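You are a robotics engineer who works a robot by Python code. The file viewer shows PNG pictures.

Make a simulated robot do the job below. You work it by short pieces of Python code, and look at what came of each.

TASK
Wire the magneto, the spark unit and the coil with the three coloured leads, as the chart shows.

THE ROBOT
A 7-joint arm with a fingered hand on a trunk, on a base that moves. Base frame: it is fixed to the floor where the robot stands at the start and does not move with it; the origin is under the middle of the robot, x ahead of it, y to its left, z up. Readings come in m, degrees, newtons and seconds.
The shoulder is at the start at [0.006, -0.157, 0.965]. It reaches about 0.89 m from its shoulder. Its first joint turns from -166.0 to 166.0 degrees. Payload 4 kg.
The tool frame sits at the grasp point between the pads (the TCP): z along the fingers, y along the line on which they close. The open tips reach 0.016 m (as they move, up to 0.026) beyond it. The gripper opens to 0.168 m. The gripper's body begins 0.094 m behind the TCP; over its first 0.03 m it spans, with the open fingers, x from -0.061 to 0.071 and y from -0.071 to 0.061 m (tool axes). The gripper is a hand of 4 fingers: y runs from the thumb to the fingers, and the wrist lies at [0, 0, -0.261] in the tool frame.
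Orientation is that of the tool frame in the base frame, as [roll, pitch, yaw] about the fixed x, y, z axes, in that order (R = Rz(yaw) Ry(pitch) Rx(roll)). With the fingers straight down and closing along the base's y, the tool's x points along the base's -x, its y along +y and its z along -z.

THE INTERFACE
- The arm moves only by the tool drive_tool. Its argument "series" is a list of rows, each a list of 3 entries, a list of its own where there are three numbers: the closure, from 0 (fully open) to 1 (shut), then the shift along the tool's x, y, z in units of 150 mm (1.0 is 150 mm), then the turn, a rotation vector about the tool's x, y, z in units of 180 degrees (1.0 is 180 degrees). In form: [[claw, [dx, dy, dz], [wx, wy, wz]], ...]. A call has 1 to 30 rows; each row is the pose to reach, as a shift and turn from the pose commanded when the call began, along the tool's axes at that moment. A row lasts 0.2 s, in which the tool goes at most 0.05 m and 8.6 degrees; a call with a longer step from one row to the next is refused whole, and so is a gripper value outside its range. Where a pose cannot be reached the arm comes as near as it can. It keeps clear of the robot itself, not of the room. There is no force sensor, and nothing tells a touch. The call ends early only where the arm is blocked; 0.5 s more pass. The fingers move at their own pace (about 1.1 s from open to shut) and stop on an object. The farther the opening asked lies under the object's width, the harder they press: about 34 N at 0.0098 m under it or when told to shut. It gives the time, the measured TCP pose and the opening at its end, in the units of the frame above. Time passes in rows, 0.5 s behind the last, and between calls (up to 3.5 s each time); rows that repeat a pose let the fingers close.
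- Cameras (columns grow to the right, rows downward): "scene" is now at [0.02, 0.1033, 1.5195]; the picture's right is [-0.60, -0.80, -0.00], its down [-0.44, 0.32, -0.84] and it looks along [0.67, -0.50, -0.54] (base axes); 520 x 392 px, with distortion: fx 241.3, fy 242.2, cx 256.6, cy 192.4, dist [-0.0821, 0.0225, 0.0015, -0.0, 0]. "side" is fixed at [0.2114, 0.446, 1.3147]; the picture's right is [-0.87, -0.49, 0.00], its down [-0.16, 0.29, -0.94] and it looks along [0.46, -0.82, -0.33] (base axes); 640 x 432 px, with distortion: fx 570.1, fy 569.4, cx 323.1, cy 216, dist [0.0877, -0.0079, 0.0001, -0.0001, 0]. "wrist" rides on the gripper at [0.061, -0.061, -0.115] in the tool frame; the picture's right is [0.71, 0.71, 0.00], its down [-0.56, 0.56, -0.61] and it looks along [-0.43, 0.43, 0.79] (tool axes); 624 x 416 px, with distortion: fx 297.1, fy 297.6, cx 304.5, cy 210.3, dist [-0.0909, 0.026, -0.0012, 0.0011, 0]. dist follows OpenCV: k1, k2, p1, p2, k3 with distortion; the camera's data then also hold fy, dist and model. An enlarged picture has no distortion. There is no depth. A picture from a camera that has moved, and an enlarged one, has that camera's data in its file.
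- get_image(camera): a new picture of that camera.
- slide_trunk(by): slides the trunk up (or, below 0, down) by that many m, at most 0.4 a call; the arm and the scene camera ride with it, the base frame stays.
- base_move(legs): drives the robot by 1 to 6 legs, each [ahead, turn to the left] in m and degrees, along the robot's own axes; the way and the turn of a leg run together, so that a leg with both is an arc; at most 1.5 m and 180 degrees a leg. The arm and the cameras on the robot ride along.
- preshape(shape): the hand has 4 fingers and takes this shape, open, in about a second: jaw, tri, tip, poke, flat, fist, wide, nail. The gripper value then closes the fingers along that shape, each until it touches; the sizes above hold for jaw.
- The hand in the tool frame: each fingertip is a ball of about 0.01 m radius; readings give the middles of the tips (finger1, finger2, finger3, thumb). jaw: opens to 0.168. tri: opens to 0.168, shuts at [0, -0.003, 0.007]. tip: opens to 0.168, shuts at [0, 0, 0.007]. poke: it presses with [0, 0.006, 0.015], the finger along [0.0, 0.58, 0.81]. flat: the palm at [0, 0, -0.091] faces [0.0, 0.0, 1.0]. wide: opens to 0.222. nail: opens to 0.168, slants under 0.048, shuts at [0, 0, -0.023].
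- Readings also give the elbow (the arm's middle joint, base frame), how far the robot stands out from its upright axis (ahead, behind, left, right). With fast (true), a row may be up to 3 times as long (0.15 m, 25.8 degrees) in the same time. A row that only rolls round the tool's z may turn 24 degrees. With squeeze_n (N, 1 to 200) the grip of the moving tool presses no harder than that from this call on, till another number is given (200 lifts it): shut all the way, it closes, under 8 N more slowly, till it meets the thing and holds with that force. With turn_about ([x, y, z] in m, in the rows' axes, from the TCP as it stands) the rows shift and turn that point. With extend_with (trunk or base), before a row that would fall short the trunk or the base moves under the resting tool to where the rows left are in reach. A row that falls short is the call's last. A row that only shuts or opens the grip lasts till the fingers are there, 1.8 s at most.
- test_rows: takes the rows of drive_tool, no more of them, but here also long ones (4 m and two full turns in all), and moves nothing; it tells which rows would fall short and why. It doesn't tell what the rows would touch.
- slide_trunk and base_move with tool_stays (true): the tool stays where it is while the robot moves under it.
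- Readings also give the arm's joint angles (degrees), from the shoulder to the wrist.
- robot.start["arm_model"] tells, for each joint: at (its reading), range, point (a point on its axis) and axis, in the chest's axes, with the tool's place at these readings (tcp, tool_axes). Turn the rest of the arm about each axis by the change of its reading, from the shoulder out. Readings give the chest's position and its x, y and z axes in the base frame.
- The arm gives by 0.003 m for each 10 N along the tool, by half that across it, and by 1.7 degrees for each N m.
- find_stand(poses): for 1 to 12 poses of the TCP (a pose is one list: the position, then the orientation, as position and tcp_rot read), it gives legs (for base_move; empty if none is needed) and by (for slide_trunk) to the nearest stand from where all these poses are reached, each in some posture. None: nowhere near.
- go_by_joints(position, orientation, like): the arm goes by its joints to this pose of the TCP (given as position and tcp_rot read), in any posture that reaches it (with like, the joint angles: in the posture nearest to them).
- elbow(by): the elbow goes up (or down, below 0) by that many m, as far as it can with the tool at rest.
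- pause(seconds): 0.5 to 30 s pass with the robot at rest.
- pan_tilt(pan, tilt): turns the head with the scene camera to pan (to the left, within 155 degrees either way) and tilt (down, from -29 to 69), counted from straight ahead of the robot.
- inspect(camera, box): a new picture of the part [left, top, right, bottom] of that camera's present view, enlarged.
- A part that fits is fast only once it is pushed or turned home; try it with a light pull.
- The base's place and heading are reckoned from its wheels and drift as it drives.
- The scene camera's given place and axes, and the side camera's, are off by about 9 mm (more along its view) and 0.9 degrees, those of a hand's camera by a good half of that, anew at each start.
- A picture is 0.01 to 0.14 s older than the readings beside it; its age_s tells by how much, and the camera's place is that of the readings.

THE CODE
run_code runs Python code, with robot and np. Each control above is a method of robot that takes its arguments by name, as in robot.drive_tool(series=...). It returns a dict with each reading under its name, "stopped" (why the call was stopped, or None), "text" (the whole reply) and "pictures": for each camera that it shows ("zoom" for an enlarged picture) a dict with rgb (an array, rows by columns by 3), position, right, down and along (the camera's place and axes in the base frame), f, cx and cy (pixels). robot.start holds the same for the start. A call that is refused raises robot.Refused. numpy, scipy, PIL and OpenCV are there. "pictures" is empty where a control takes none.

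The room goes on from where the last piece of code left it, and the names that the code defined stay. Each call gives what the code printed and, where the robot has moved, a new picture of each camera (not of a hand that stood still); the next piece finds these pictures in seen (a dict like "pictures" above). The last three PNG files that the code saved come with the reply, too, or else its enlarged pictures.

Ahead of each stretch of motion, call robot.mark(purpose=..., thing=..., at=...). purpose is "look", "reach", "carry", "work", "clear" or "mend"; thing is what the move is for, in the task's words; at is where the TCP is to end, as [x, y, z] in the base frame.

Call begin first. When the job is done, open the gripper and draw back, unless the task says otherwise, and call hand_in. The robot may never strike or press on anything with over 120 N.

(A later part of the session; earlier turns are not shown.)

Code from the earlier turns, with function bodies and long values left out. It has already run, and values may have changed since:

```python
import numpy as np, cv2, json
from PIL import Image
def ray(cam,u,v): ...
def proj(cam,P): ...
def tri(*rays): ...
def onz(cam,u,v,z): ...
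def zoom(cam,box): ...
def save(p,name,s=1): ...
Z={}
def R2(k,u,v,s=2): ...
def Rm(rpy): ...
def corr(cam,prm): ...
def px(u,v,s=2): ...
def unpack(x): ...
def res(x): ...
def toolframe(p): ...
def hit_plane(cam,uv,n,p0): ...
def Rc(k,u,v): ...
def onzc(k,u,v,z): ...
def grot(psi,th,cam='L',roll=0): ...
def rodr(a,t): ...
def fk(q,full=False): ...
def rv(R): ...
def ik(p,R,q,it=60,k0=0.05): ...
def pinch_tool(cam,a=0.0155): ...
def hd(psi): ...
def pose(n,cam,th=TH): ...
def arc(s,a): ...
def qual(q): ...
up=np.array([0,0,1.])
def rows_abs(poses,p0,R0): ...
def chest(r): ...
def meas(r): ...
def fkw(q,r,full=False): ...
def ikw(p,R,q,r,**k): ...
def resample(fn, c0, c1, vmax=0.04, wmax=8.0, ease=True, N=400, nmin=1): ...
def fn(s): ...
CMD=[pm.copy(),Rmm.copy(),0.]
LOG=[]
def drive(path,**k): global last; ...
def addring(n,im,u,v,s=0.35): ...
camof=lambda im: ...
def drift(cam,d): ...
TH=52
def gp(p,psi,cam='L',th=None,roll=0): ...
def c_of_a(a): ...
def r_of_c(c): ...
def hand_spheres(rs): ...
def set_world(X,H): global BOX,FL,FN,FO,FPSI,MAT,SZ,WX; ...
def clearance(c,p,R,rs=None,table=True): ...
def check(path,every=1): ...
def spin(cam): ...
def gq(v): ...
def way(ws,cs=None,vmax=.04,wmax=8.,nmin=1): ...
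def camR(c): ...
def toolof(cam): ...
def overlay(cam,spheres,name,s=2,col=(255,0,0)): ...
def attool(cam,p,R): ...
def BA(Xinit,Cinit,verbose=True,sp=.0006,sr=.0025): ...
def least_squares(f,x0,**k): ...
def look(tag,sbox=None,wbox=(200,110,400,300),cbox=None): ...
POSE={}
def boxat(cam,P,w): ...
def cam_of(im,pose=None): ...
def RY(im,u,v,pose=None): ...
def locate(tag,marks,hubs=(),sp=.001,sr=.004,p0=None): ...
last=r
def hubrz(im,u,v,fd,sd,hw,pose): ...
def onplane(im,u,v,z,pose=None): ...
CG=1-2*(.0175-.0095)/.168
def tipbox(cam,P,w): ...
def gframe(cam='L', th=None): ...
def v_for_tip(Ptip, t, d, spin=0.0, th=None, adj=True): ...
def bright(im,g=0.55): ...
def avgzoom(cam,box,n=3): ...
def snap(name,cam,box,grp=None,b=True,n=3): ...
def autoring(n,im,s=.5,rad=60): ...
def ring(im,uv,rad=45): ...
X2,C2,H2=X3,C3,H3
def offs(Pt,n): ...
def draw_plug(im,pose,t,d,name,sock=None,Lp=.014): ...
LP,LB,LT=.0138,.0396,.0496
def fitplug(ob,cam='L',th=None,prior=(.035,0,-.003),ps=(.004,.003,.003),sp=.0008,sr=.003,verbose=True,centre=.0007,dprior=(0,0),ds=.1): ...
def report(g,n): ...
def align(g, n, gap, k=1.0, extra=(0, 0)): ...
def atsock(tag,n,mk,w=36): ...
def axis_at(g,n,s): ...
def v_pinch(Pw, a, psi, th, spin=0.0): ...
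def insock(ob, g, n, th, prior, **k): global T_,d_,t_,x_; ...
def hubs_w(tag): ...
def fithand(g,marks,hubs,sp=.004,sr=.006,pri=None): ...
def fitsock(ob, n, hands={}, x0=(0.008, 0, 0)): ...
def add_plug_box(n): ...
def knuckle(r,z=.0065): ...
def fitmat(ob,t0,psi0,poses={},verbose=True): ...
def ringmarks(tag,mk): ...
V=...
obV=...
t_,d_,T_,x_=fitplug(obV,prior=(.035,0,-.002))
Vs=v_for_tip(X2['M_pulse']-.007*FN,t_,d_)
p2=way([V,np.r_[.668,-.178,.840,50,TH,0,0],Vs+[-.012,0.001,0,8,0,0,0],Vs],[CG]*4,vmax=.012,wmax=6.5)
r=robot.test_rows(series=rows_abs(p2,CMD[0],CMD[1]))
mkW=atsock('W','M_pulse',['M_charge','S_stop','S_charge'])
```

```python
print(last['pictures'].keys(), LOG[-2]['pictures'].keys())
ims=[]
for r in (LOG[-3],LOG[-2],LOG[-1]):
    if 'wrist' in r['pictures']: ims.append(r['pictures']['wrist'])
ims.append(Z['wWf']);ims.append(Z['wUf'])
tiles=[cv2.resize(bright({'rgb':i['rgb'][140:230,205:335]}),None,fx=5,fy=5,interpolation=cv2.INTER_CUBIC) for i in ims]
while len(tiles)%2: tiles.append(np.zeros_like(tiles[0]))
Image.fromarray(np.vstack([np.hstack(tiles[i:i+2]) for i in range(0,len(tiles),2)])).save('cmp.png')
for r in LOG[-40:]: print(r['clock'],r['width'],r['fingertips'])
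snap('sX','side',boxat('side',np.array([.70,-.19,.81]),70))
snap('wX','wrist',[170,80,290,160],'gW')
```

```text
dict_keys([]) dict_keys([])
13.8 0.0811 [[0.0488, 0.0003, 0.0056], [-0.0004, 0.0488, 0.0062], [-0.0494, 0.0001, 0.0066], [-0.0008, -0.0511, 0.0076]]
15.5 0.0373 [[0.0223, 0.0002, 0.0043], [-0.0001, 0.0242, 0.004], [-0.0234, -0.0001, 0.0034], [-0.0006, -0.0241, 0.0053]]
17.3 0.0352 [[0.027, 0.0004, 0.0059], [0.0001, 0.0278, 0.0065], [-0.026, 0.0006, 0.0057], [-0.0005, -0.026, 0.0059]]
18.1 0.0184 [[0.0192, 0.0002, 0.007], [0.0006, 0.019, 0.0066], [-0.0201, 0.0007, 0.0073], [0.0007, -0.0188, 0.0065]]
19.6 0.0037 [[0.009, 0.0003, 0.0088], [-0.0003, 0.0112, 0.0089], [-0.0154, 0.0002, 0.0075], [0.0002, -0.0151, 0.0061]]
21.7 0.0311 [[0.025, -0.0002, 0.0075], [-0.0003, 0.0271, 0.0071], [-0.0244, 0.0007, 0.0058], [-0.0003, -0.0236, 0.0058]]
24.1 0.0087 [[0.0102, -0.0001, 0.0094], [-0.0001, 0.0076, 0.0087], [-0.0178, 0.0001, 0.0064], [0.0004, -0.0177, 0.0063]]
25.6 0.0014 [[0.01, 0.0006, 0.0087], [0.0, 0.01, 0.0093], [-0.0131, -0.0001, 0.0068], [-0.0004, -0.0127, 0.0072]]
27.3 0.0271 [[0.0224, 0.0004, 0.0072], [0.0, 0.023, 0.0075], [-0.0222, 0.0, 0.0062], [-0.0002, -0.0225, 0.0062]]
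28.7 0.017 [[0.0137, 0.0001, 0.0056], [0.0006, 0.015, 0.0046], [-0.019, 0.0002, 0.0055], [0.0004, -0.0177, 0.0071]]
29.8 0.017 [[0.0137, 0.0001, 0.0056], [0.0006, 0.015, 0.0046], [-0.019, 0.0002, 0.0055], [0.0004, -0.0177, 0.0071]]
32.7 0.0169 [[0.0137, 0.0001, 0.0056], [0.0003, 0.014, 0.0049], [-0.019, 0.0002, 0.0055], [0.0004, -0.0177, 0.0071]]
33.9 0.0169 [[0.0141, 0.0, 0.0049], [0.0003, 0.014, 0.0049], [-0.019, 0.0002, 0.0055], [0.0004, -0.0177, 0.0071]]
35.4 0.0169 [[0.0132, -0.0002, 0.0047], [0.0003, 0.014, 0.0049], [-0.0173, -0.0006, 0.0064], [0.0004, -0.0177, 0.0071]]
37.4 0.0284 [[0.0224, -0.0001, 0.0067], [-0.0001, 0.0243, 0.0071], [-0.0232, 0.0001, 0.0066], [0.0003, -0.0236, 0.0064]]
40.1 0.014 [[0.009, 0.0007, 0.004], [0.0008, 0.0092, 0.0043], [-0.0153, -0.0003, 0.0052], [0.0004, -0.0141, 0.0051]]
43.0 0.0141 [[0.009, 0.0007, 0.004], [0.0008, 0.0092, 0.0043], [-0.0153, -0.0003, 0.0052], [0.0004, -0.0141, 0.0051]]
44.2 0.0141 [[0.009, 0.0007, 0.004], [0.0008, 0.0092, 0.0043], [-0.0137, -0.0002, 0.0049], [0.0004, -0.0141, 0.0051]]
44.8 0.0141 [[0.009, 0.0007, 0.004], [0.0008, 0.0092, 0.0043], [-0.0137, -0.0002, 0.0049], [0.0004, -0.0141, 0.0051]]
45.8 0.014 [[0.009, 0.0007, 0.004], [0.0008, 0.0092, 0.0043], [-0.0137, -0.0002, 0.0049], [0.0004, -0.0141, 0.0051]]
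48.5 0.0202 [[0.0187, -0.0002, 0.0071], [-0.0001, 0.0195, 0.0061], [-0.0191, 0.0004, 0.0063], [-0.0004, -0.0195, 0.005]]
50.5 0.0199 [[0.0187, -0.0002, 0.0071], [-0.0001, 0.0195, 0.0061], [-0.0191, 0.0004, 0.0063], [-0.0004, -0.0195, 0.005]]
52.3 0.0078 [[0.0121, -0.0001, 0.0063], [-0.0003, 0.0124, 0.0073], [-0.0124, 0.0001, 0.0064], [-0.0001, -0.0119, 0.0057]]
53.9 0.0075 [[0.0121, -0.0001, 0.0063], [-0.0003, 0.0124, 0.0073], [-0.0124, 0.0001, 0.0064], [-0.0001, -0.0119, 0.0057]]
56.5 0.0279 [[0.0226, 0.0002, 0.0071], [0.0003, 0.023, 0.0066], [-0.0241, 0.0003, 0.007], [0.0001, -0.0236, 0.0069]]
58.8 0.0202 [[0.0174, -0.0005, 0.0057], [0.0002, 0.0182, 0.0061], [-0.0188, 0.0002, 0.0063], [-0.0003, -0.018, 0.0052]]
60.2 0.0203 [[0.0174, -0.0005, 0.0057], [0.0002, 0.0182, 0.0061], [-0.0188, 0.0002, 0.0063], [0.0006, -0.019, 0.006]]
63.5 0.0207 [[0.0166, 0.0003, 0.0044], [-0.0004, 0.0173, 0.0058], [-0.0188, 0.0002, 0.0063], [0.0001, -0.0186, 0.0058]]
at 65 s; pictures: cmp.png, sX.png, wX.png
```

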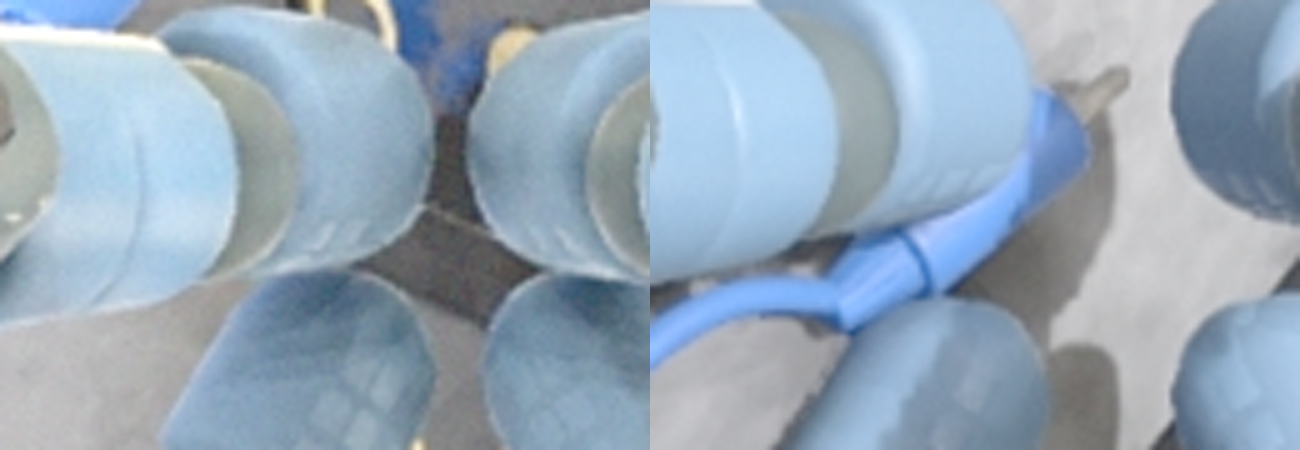

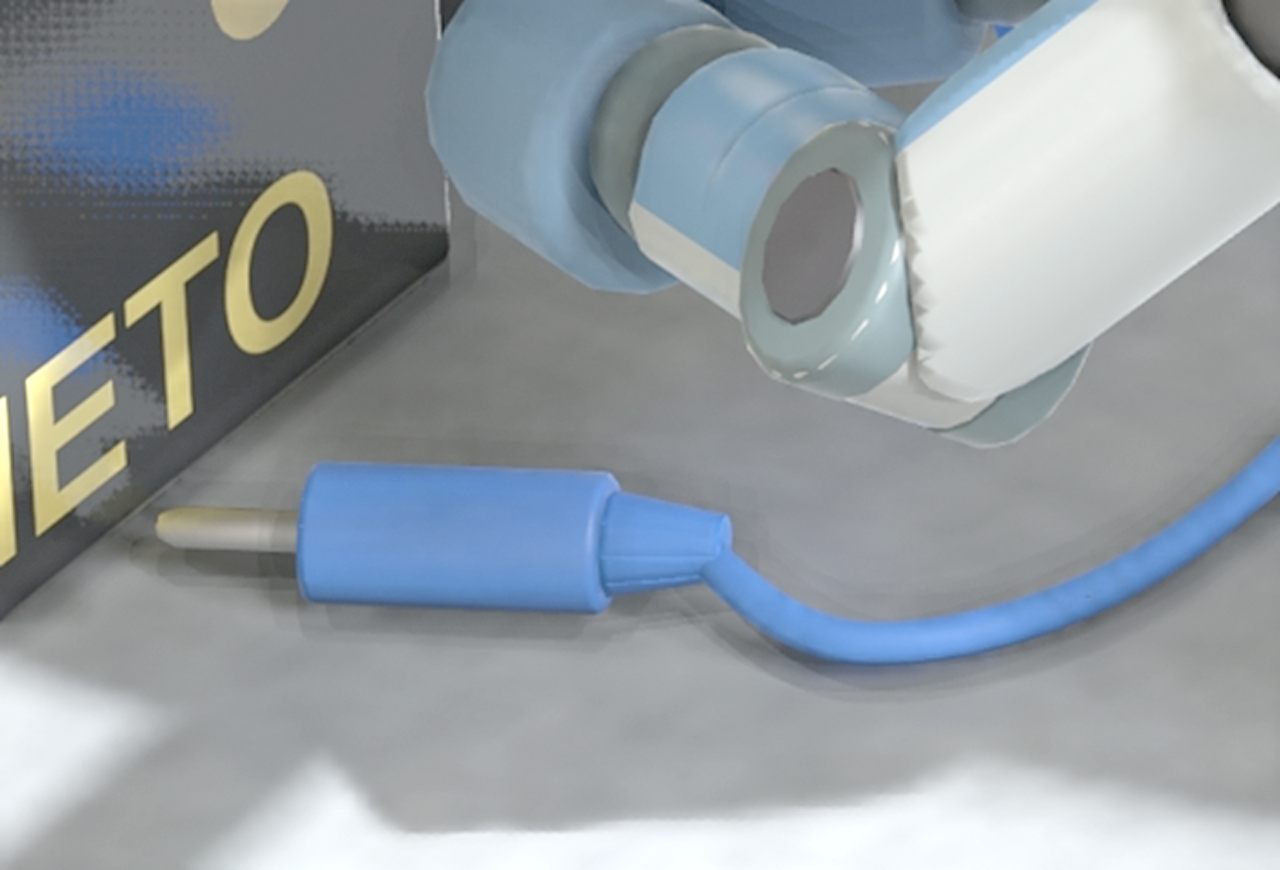

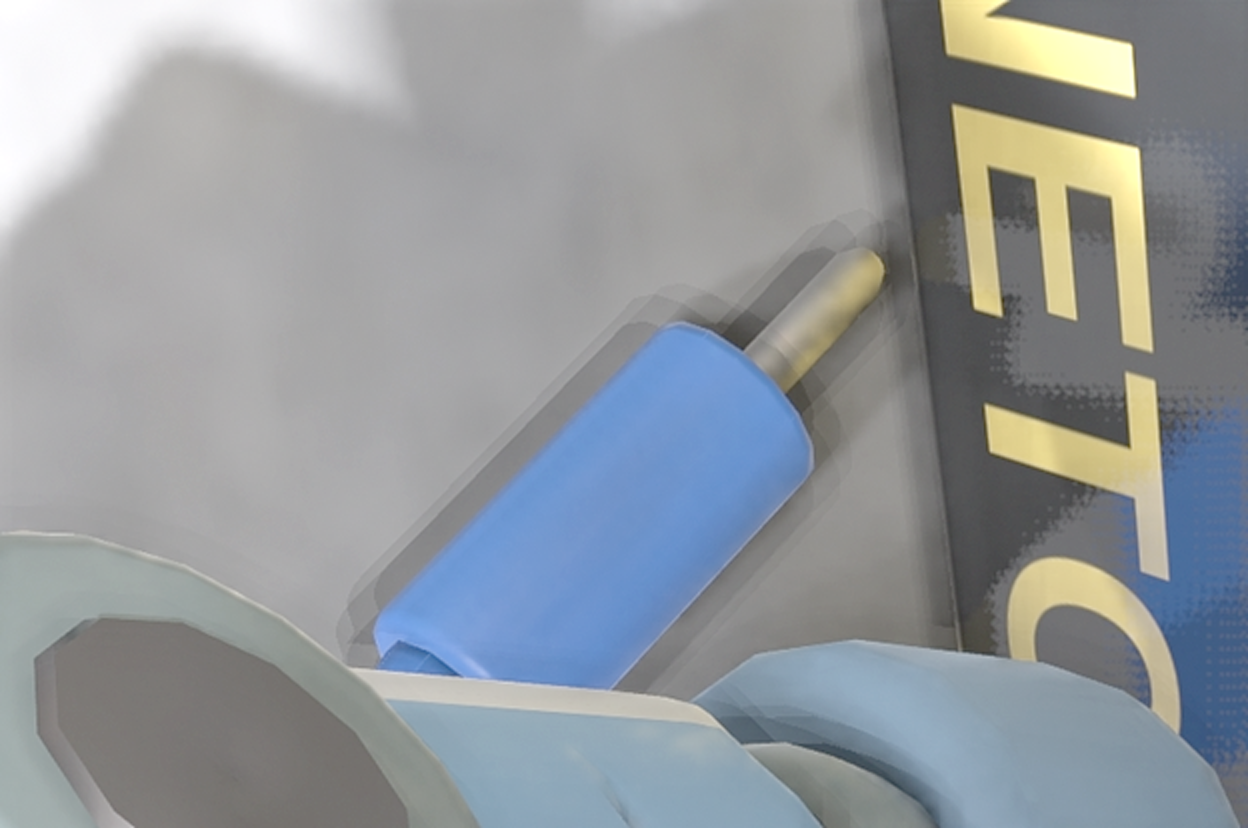

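```python
import os,glob
print(os.getcwd())
fs=sorted(glob.glob('*.png'),key=os.path.getmtime)
print(fs[-60:])
print(robot.get_image(camera='wrist').keys())
```

```text
/workdir/runs/start0
['wD.png', 'sD.png', 'wE.png', 'sE.png', 'cE.png', 'sF.png', 'wG.png', 'sG.png', 'wH.png', 'sH.png', 'sH2.png', 'wH2.png', 'cH.png', 'wI.png', 'sI.png', 'cI.png', 'sI2.png', 'wI2.png', 'wI3.png', 'sJ.png', 'wJ.png', 'sK.png', 'wK.png', 'sL.png', 'wL.png', 'sM.png', 'wM.png', 'o2.png', 'sN.png', 'wN.png', 'o1.png', 'tmp.png', 'sO.png', 'sP.png', 'sQ.png', 'sR.png', 'cR.png', 'wR.png', 'sS.png', 'wS.png', 'sT.png', 'wT.png', 'cT.png', 'full_scene.png', 'full_side.png', 'full_wrist.png', 'sT2.png', 'cT2.png', 'wT2.png', 'sU.png', 'cU.png', 'wU.png', 'sV.png', 'wV.png', 'd1.png', 'sW.png', 'wW.png', 'cmp.png', 'sX.png', 'wX.png']
dict_keys(['stopped', 'text', 'taken', 'pictures'])
at 65 s; pictures: none, as the robot has not moved
```

View /workdir/runs/start0/wI2.png

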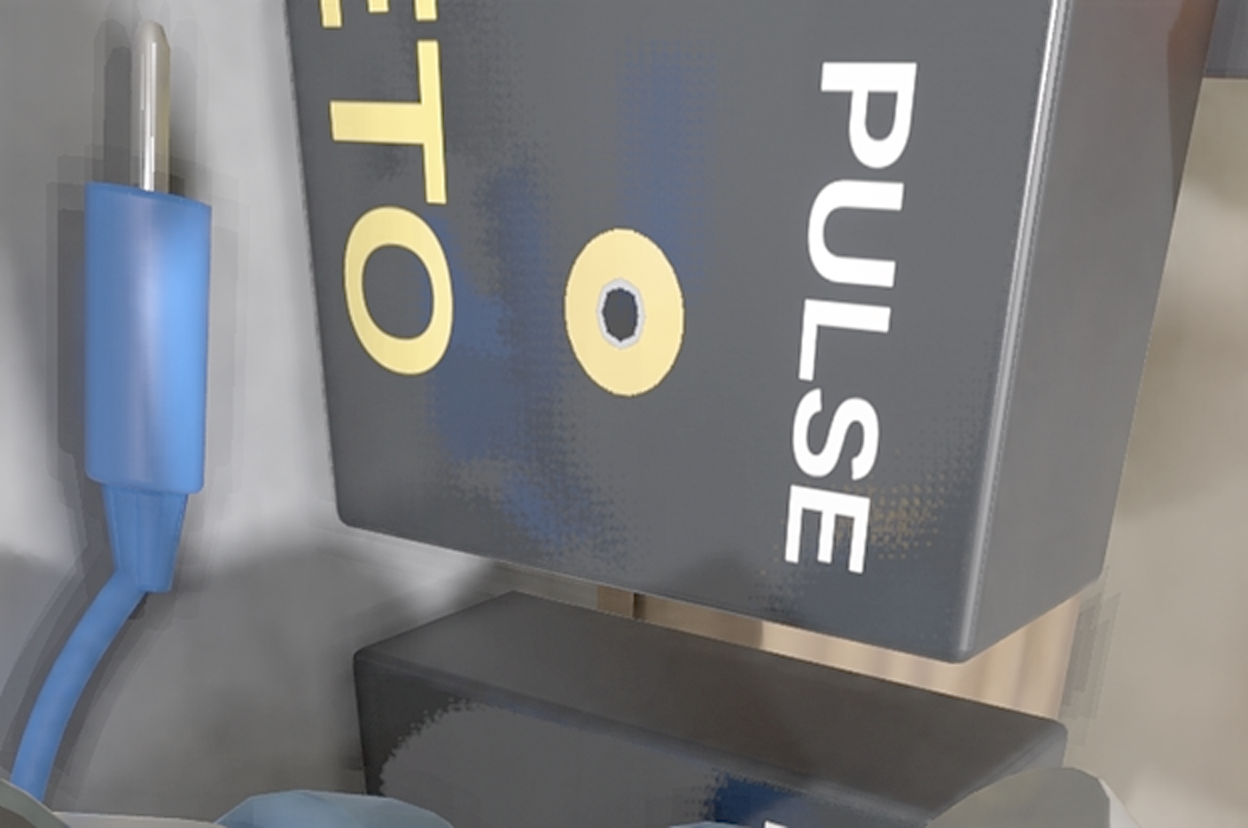

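View /workdir/runs/start0/wM.png

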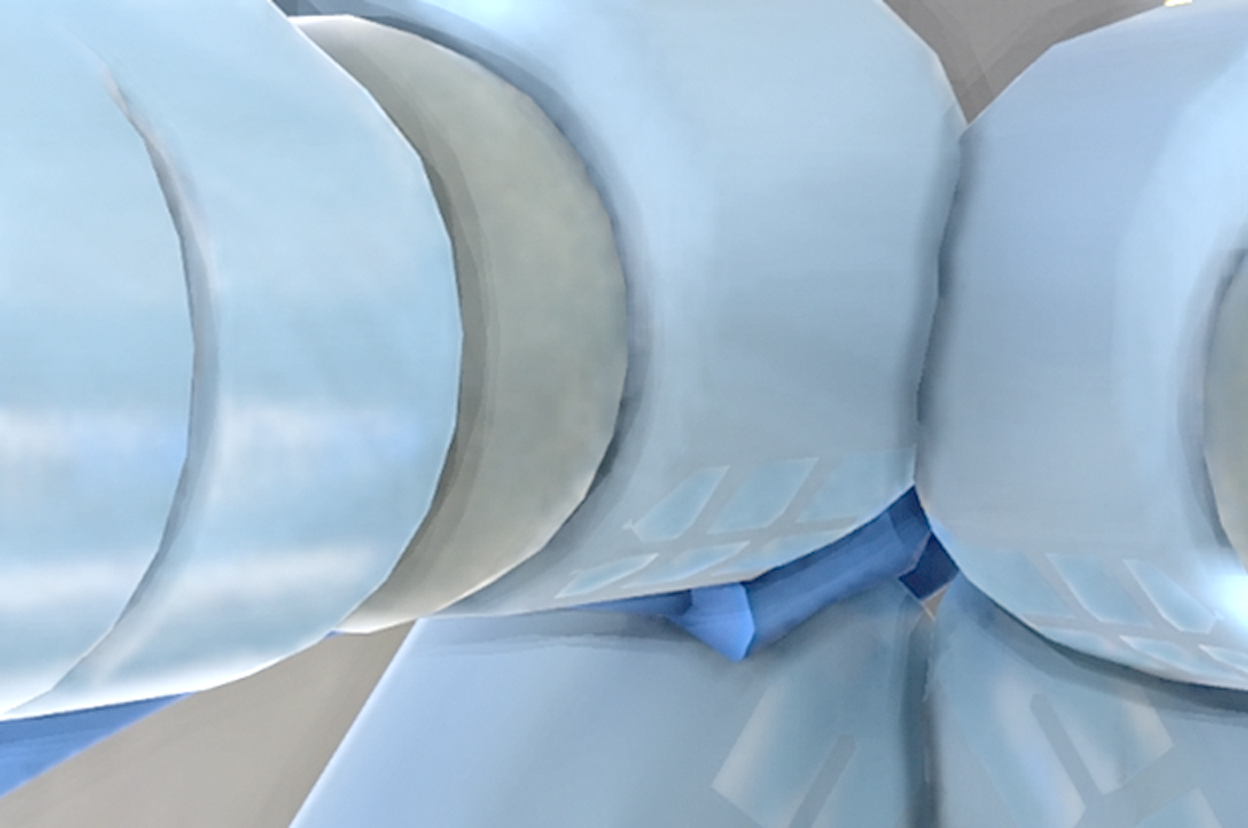

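View /workdir/runs/start0/sM.png

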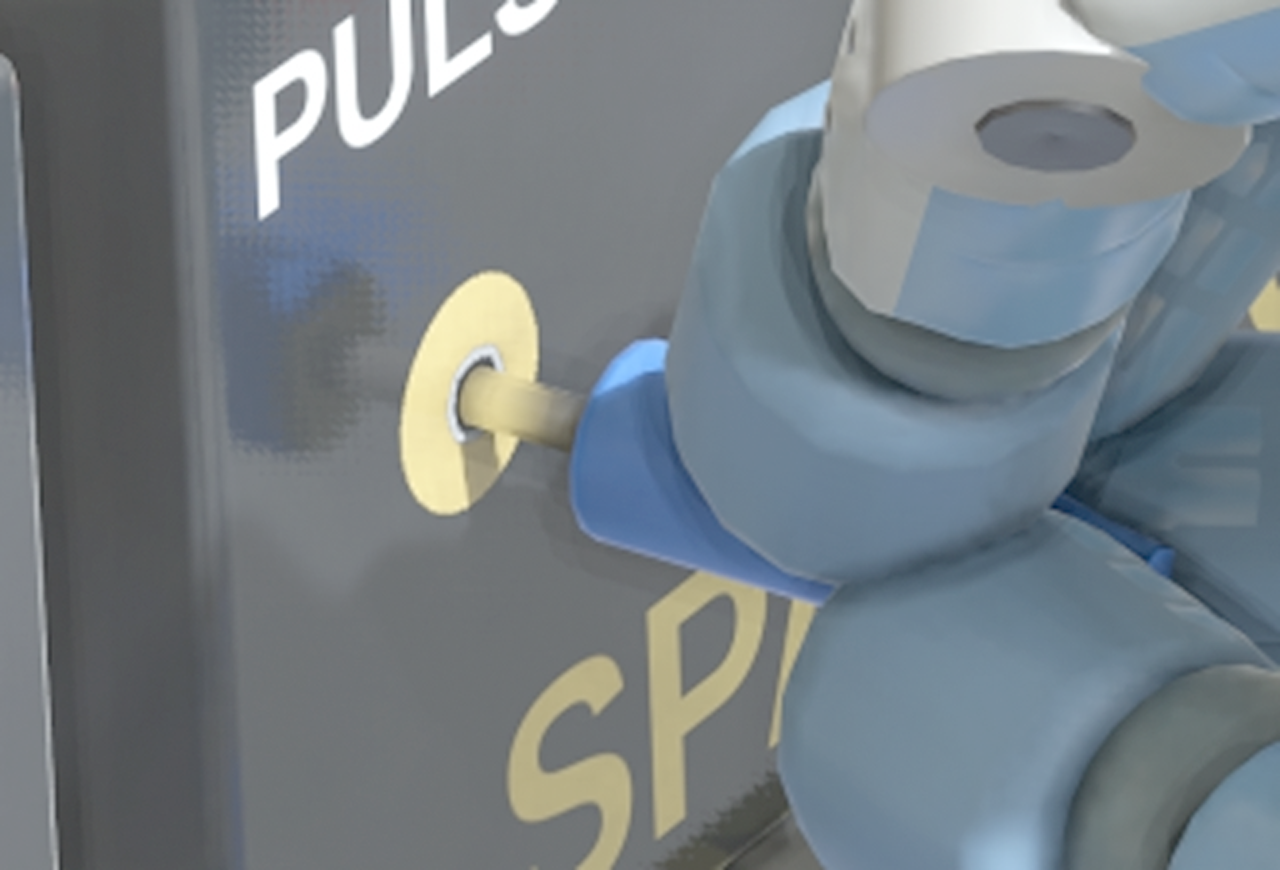

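View /workdir/runs/start0/wJ.png

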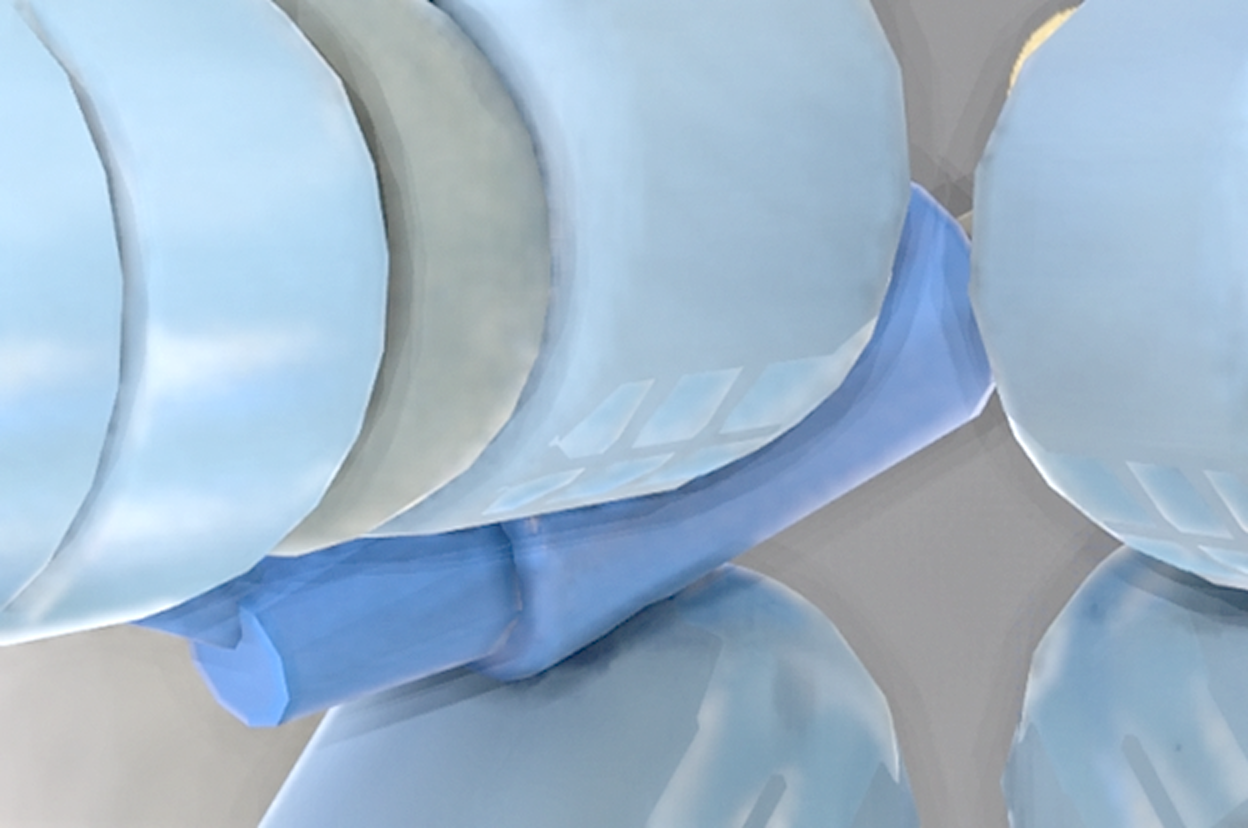

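View /workdir/runs/start0/wD.png

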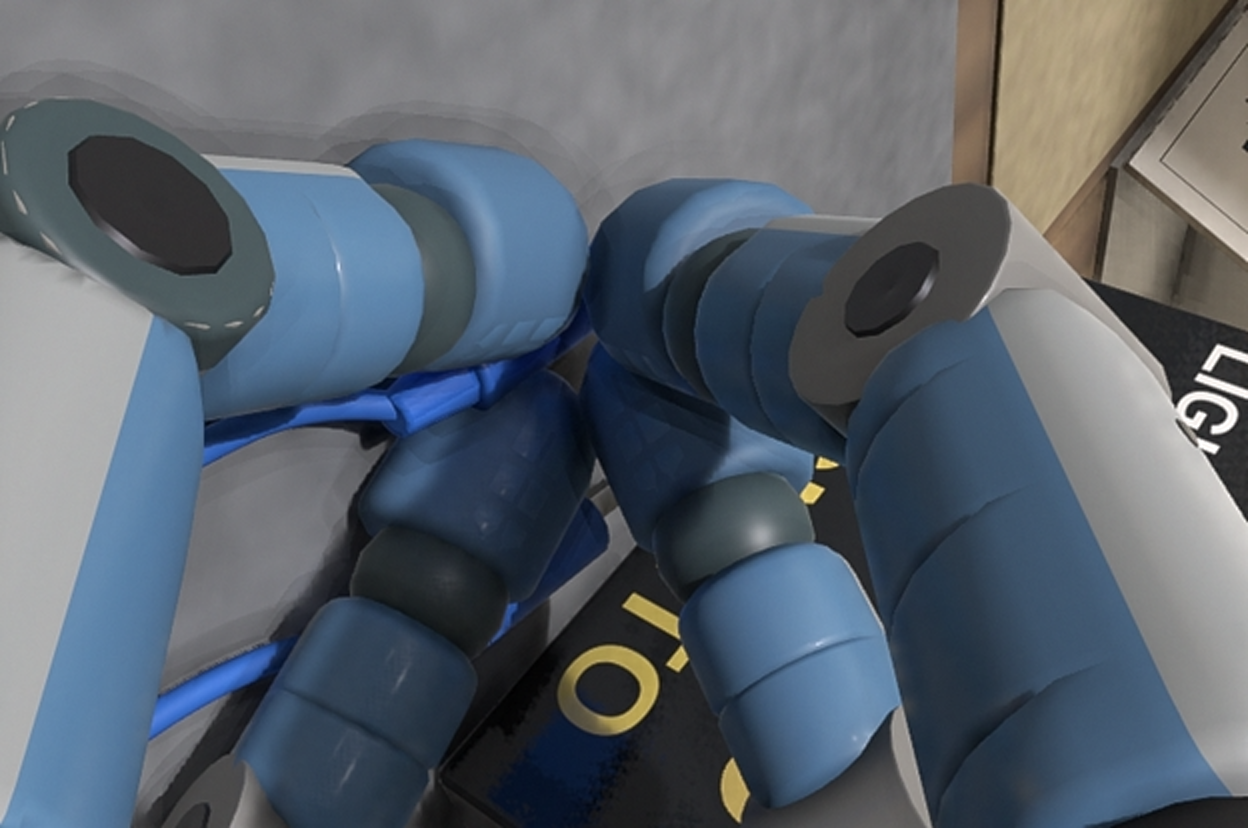

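```python
pW=fithand('gW',mkW,[],sp=.002,sr=.005)
ob=[('sX','tip',157,527,.5),('sX','back',728,548,.7),('sX','edge',325,462,.3),('sX','edge',605,472,.3),('sX','edge',320,602,.3),('sX','edge',595,612,.3),
('wX','tip',876,256,.5),('wX','edge',660,327,.2),('wX','edge',380,618,.2),('wX','edge',808,470,.2),('wX','edge',615,686,.2)]
tb,pb=fitmat(ob,np.array([.73,-.16]),57,{'wX':pW})
print('boot end',tb-LT*hd(pb))
for u,v in [(720,575),(770,620),(830,642),(900,643),(1000,628),(1100,595),(1200,530),(1275,470)]: print(np.round(onplane('sX',u,v,.8055),4))
snap('sX2','side',boxat('side',np.array([.66,-.26,.81]),160))
snap('cX2','scene',boxat('scene',np.array([.66,-.26,.81]),110))
```

```text
gW dev [-0.16 -0.7   0.93] +- [0.63 0.25 0.53] [-0.19 -0.02  0.  ] +- [0.16 0.28 0.19] res [ 0.1  0.  -0.2  0.3  0.2 -0.4]
tip [ 0.7302 -0.1609  0.808 ] +- [0.5 0.4 0.6] psi,pitch [24.6 -0.4] +- [1.1 1.1] res [ 0.2 -0.3 -0.4 -0.2 -0.6 -0.5 -0.3 -0.4 -0.2  0.6 -0.9 -0.3 -1.  -0.3 -0.6 -0.2]
boot end [ 0.6851 -0.1816  0.808 ]
[ 0.6856 -0.1813  0.8055]
[ 0.6779 -0.1778  0.8055]
[ 0.6716 -0.1775  0.8055]
[ 0.6662 -0.1803  0.8055]
[ 0.66   -0.1863  0.8055]
[ 0.6553 -0.1946  0.8055]
[ 0.6532 -0.2072  0.8055]
[ 0.6525 -0.2184  0.8055]
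at 65 s; pictures: sX2.png, cX2.png
```

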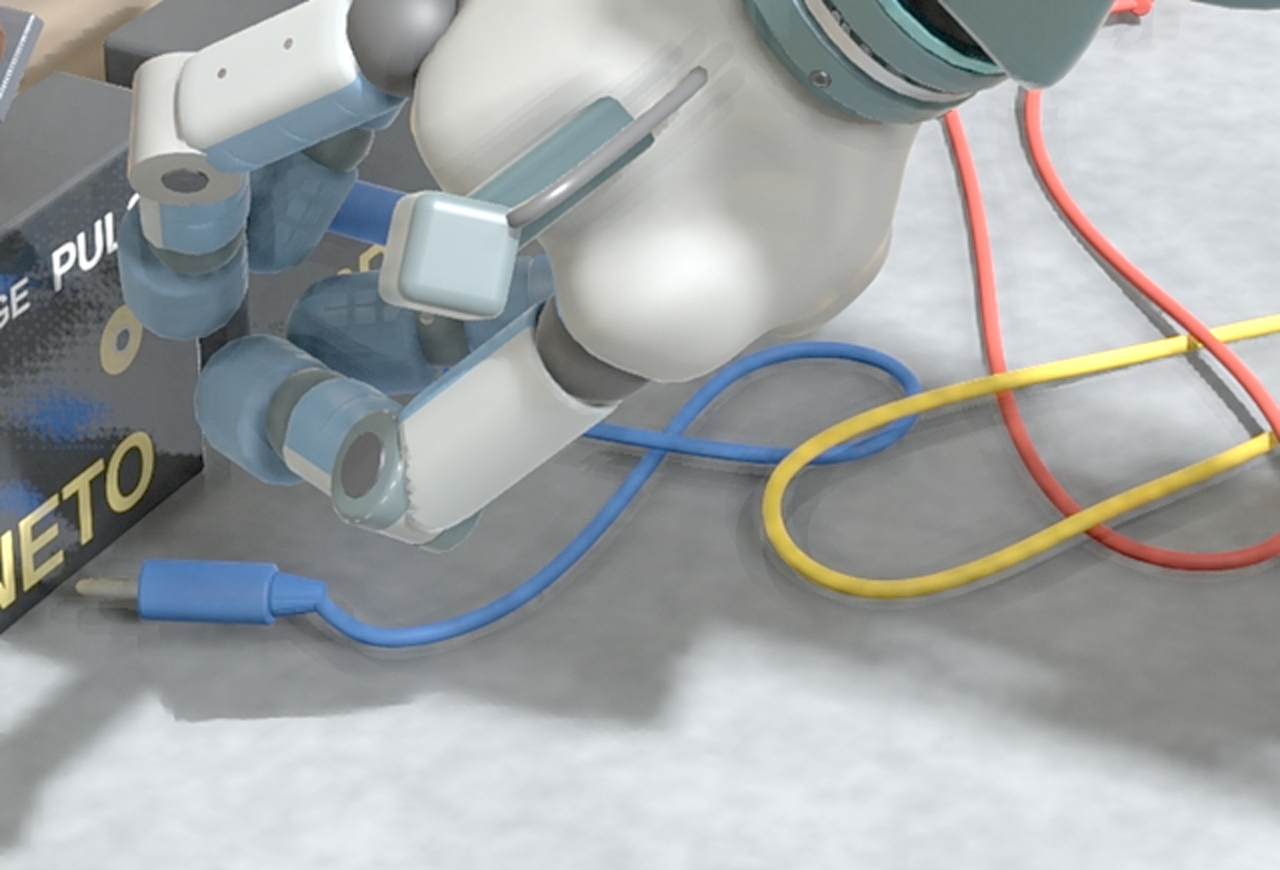

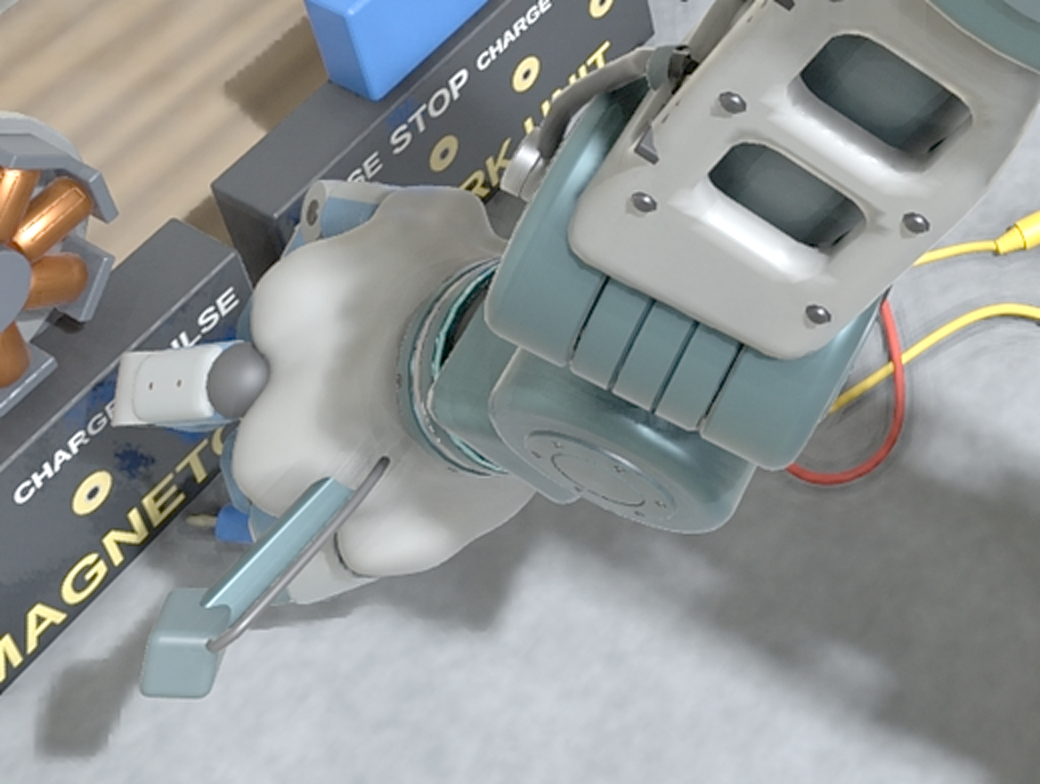

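```python
g=tb-.0338*hd(pb);g[2]=.8088
V1=np.r_[g,23.5,TH,0,0];print(V1)
cO=c_of_a(.0166)
Vh=V1+np.r_[0,0,.004,0,0,0,0]
path=way([V,V1+np.r_[-.003*hd(pb)+.016*up,-2,0,0,0],Vh],[cO]*3,vmax=.009,wmax=7)
check(path+[(cO,)+gq(V1)])
assert min(clearance(*x)[0][0] for x in path)>2.5
robot.mark(purpose='mend',thing='second plug of the blue lead, dropped on the mat',at=list(map(float,gq(V1)[0])))
drive(path);V=Vh
mk=ringmarks('Y',['M_light','M_charge'])
snap('sY','side',boxat('side',g+.012*hd(pb),50))
snap('wY','wrist',[215,140,335,220],'gY')
```

```text
[ 0.6995 -0.175   0.8088 23.5    52.      0.      0.    ]
0 0.83 [ 0.699 -0.187  0.864] ((np.float64(13.3), 'mag', 'tip1'), (np.float64(33.9), 'tip2'))
1 0.83 [ 0.699 -0.183  0.858] ((np.float64(11.2), 'mag', 'tip1'), (np.float64(28.3), 'tip2'))
2 0.83 [ 0.7   -0.178  0.851] ((np.float64(9.1), 'mag', 'tip1'), (np.float64(21.0), 'tip2'))
3 0.83 [ 0.7   -0.175  0.842] ((np.float64(7.4), 'mag', 'tip1'), (np.float64(12.7), 'tip2'))
4 0.83 [ 0.702 -0.174  0.834] ((np.float64(5.4), 'mag', 'tip1'), (np.float64(4.0), 'tip2'))
5 0.83 [ 0.703 -0.173  0.829] ((np.float64(4.2), 'mag', 'tip1'), (np.float64(-0.3), 'tip2'))
6 0.83 [ 0.703 -0.173  0.825] ((np.float64(4.2), 'mag', 'tip1'), (np.float64(-4.3), 'tip2'))
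every row is in reach
t 66.2 pos [ 0.7011 -0.1706  0.8283] err mm [-2.1  2.8 -1. ] deg [ 0.24  0.   -0.05] w 0.028 q [60.0, -76.8, 34.6, 124.8, -27.2, -24.3, 12.4] chest z 1.0416
tips [[0.0229, 0.0002, 0.0069], [-0.0001, 0.0238, 0.0073], [-0.023, -0.0001, 0.0067], [-0.0003, -0.0226, 0.0057]]
M_light wYm0 [610.7 413.7] off [-0.5 -5.2] axes [71.4 92.3]
none M_charge wYm1
at 66 s; pictures: scene, wrist, side, sY.png, wY.png
```

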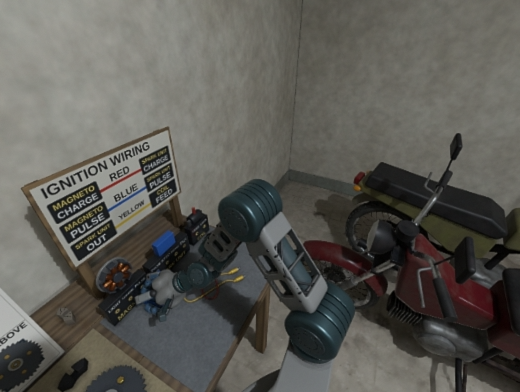

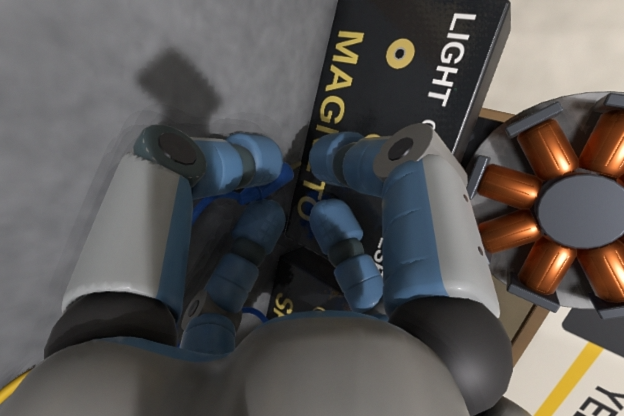

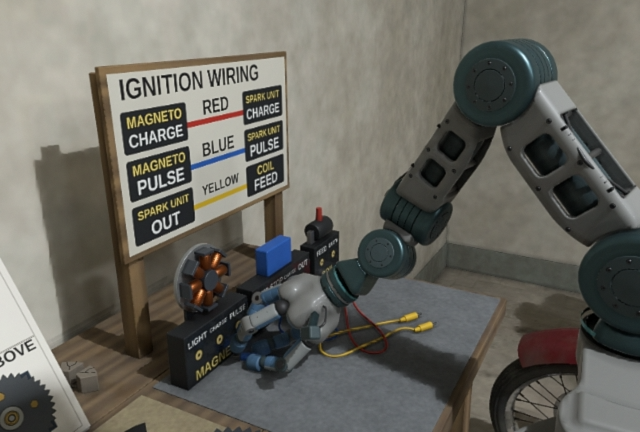

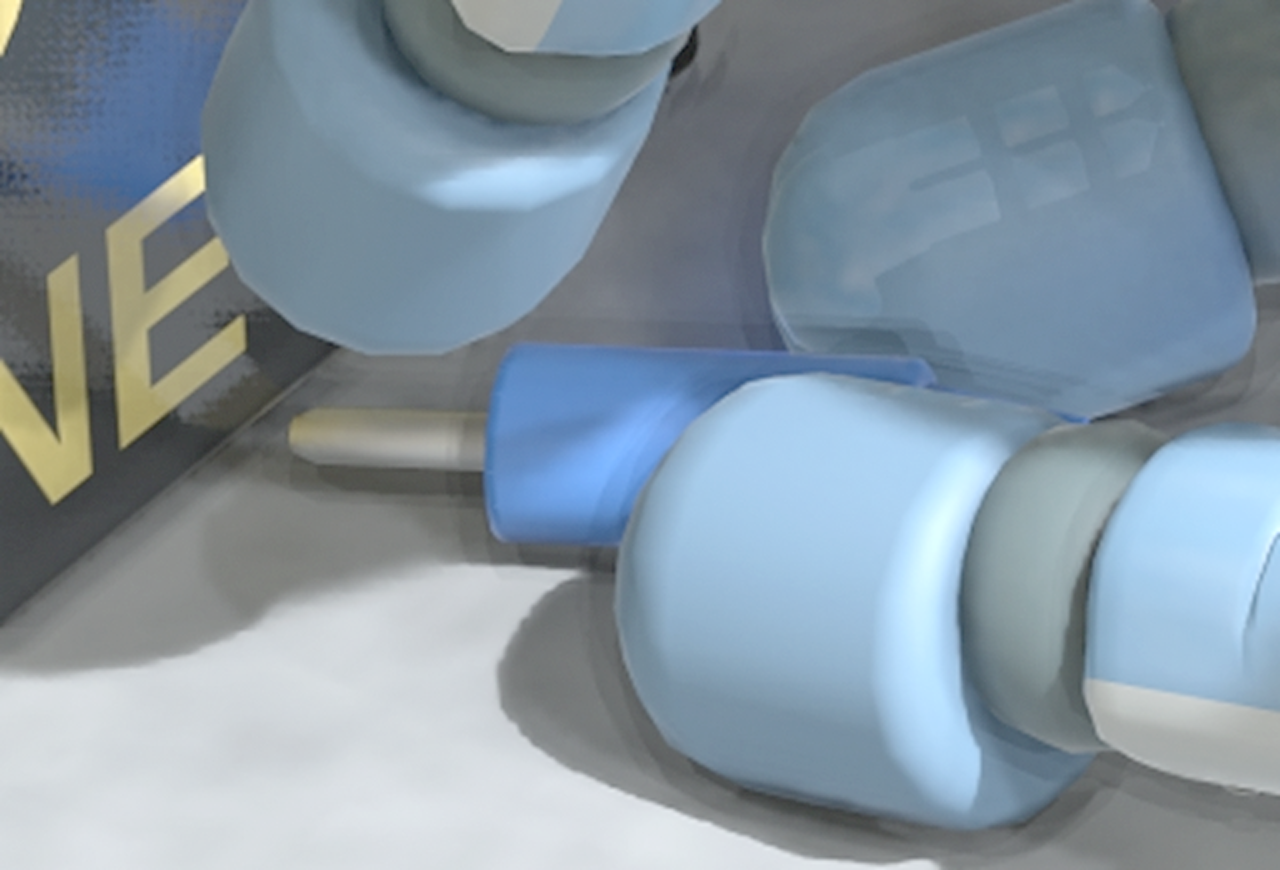

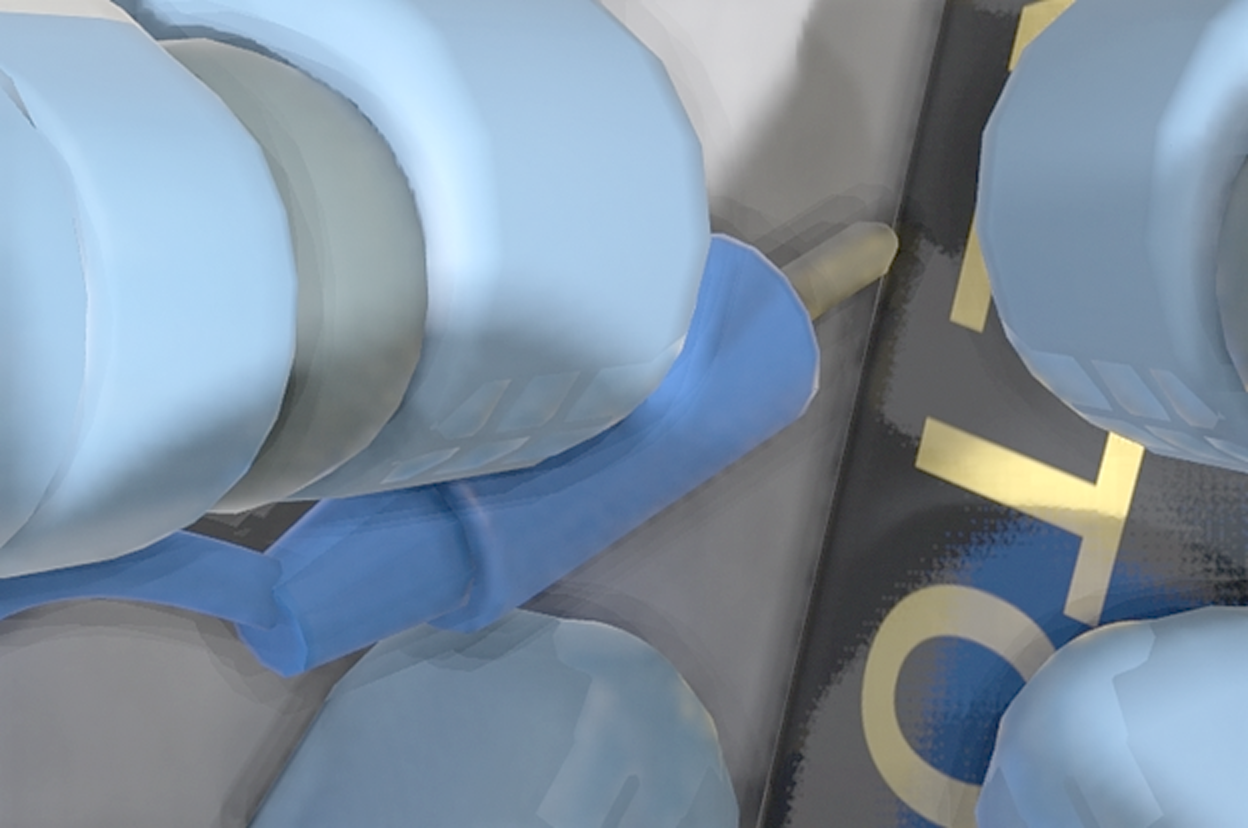

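```python
obY=[('gY','sY','tip',290,432,.5),('gY','sY','edge',515,344,.3),('gY','sY','edge',915,358,.3),('gY','sY','edge',510,542,.3),('gY','sY','edge',620,545,.3),
('gY','wY','tip',890,237,.4),('gY','wY','edge',806,408,.2),('gY','wY','edge',520,604,.2),('gY','wY','frim',770,260,.3),('gY','wY','frim',818,350,.3),('gY','wY','frim',720,234,.3),('gY','wY','back',265,630,1.),('gY','wY','pin',785,265,.2),('gY','wY','pin',817,317,.2)]+mk
t_,d_,T_,x_=fitplug(obY,prior=(.034,0,-.004),centre=.005,sp=.0012)
p,R=T_['gY'];print('tip world',R@t_+p, tb)
```

```text
tip fwd/left/up mm [35.02  1.09 -4.76] +- [1.05 0.78 0.89] yaw,pitch [-0.4 -1.2] +- [1.1 1. ]
gY dev [-0.78 -0.47  0.21] [ 0.11 -0.   -0.06]
res [-0.7 -0.1 -0.7 -0.3  0.1 -0.2 -0.   0.4 -1.1  0.3  0.3  0.3 -0.2 -0.2  0.2 -0.7  0.   0.2 -0.5]
tip world [ 0.7304 -0.1605  0.8083] [ 0.7302 -0.1609  0.808 ]
at 66 s; pictures: none, as the robot has not moved
```

```python
V1=V+np.r_[.001*hd(V[3])+.0008*hd(V[3]+90)-.0043*up,0,0,0,0]
drive(way([V,V1],[cO]*2,vmax=.003,nmin=2)+[(CG,)+gq(V1)]*7,squeeze_n=3);V=V1
POSE['gZ']=(CMD[0].copy(),CMD[1].copy(),last)
snap('wZ','wrist',[215,140,335,220],'gZ')
```

```text
t 68.2 pos [ 0.7023 -0.1719  0.8262] err mm [-1.5  0.4  1.2] deg [ 0.03 -0.05  0.09] w 0.0189 q [59.8, -76.7, 35.4, 124.4, -27.4, -24.5, 11.8] chest z 1.0416
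tips [[0.0127, 0.0006, 0.0051], [-0.0003, 0.0144, 0.0052], [-0.0181, 0.0001, 0.0061], [-0.0013, -0.0177, 0.0051]]
at 68 s; pictures: scene, wrist, side, wZ.png
```

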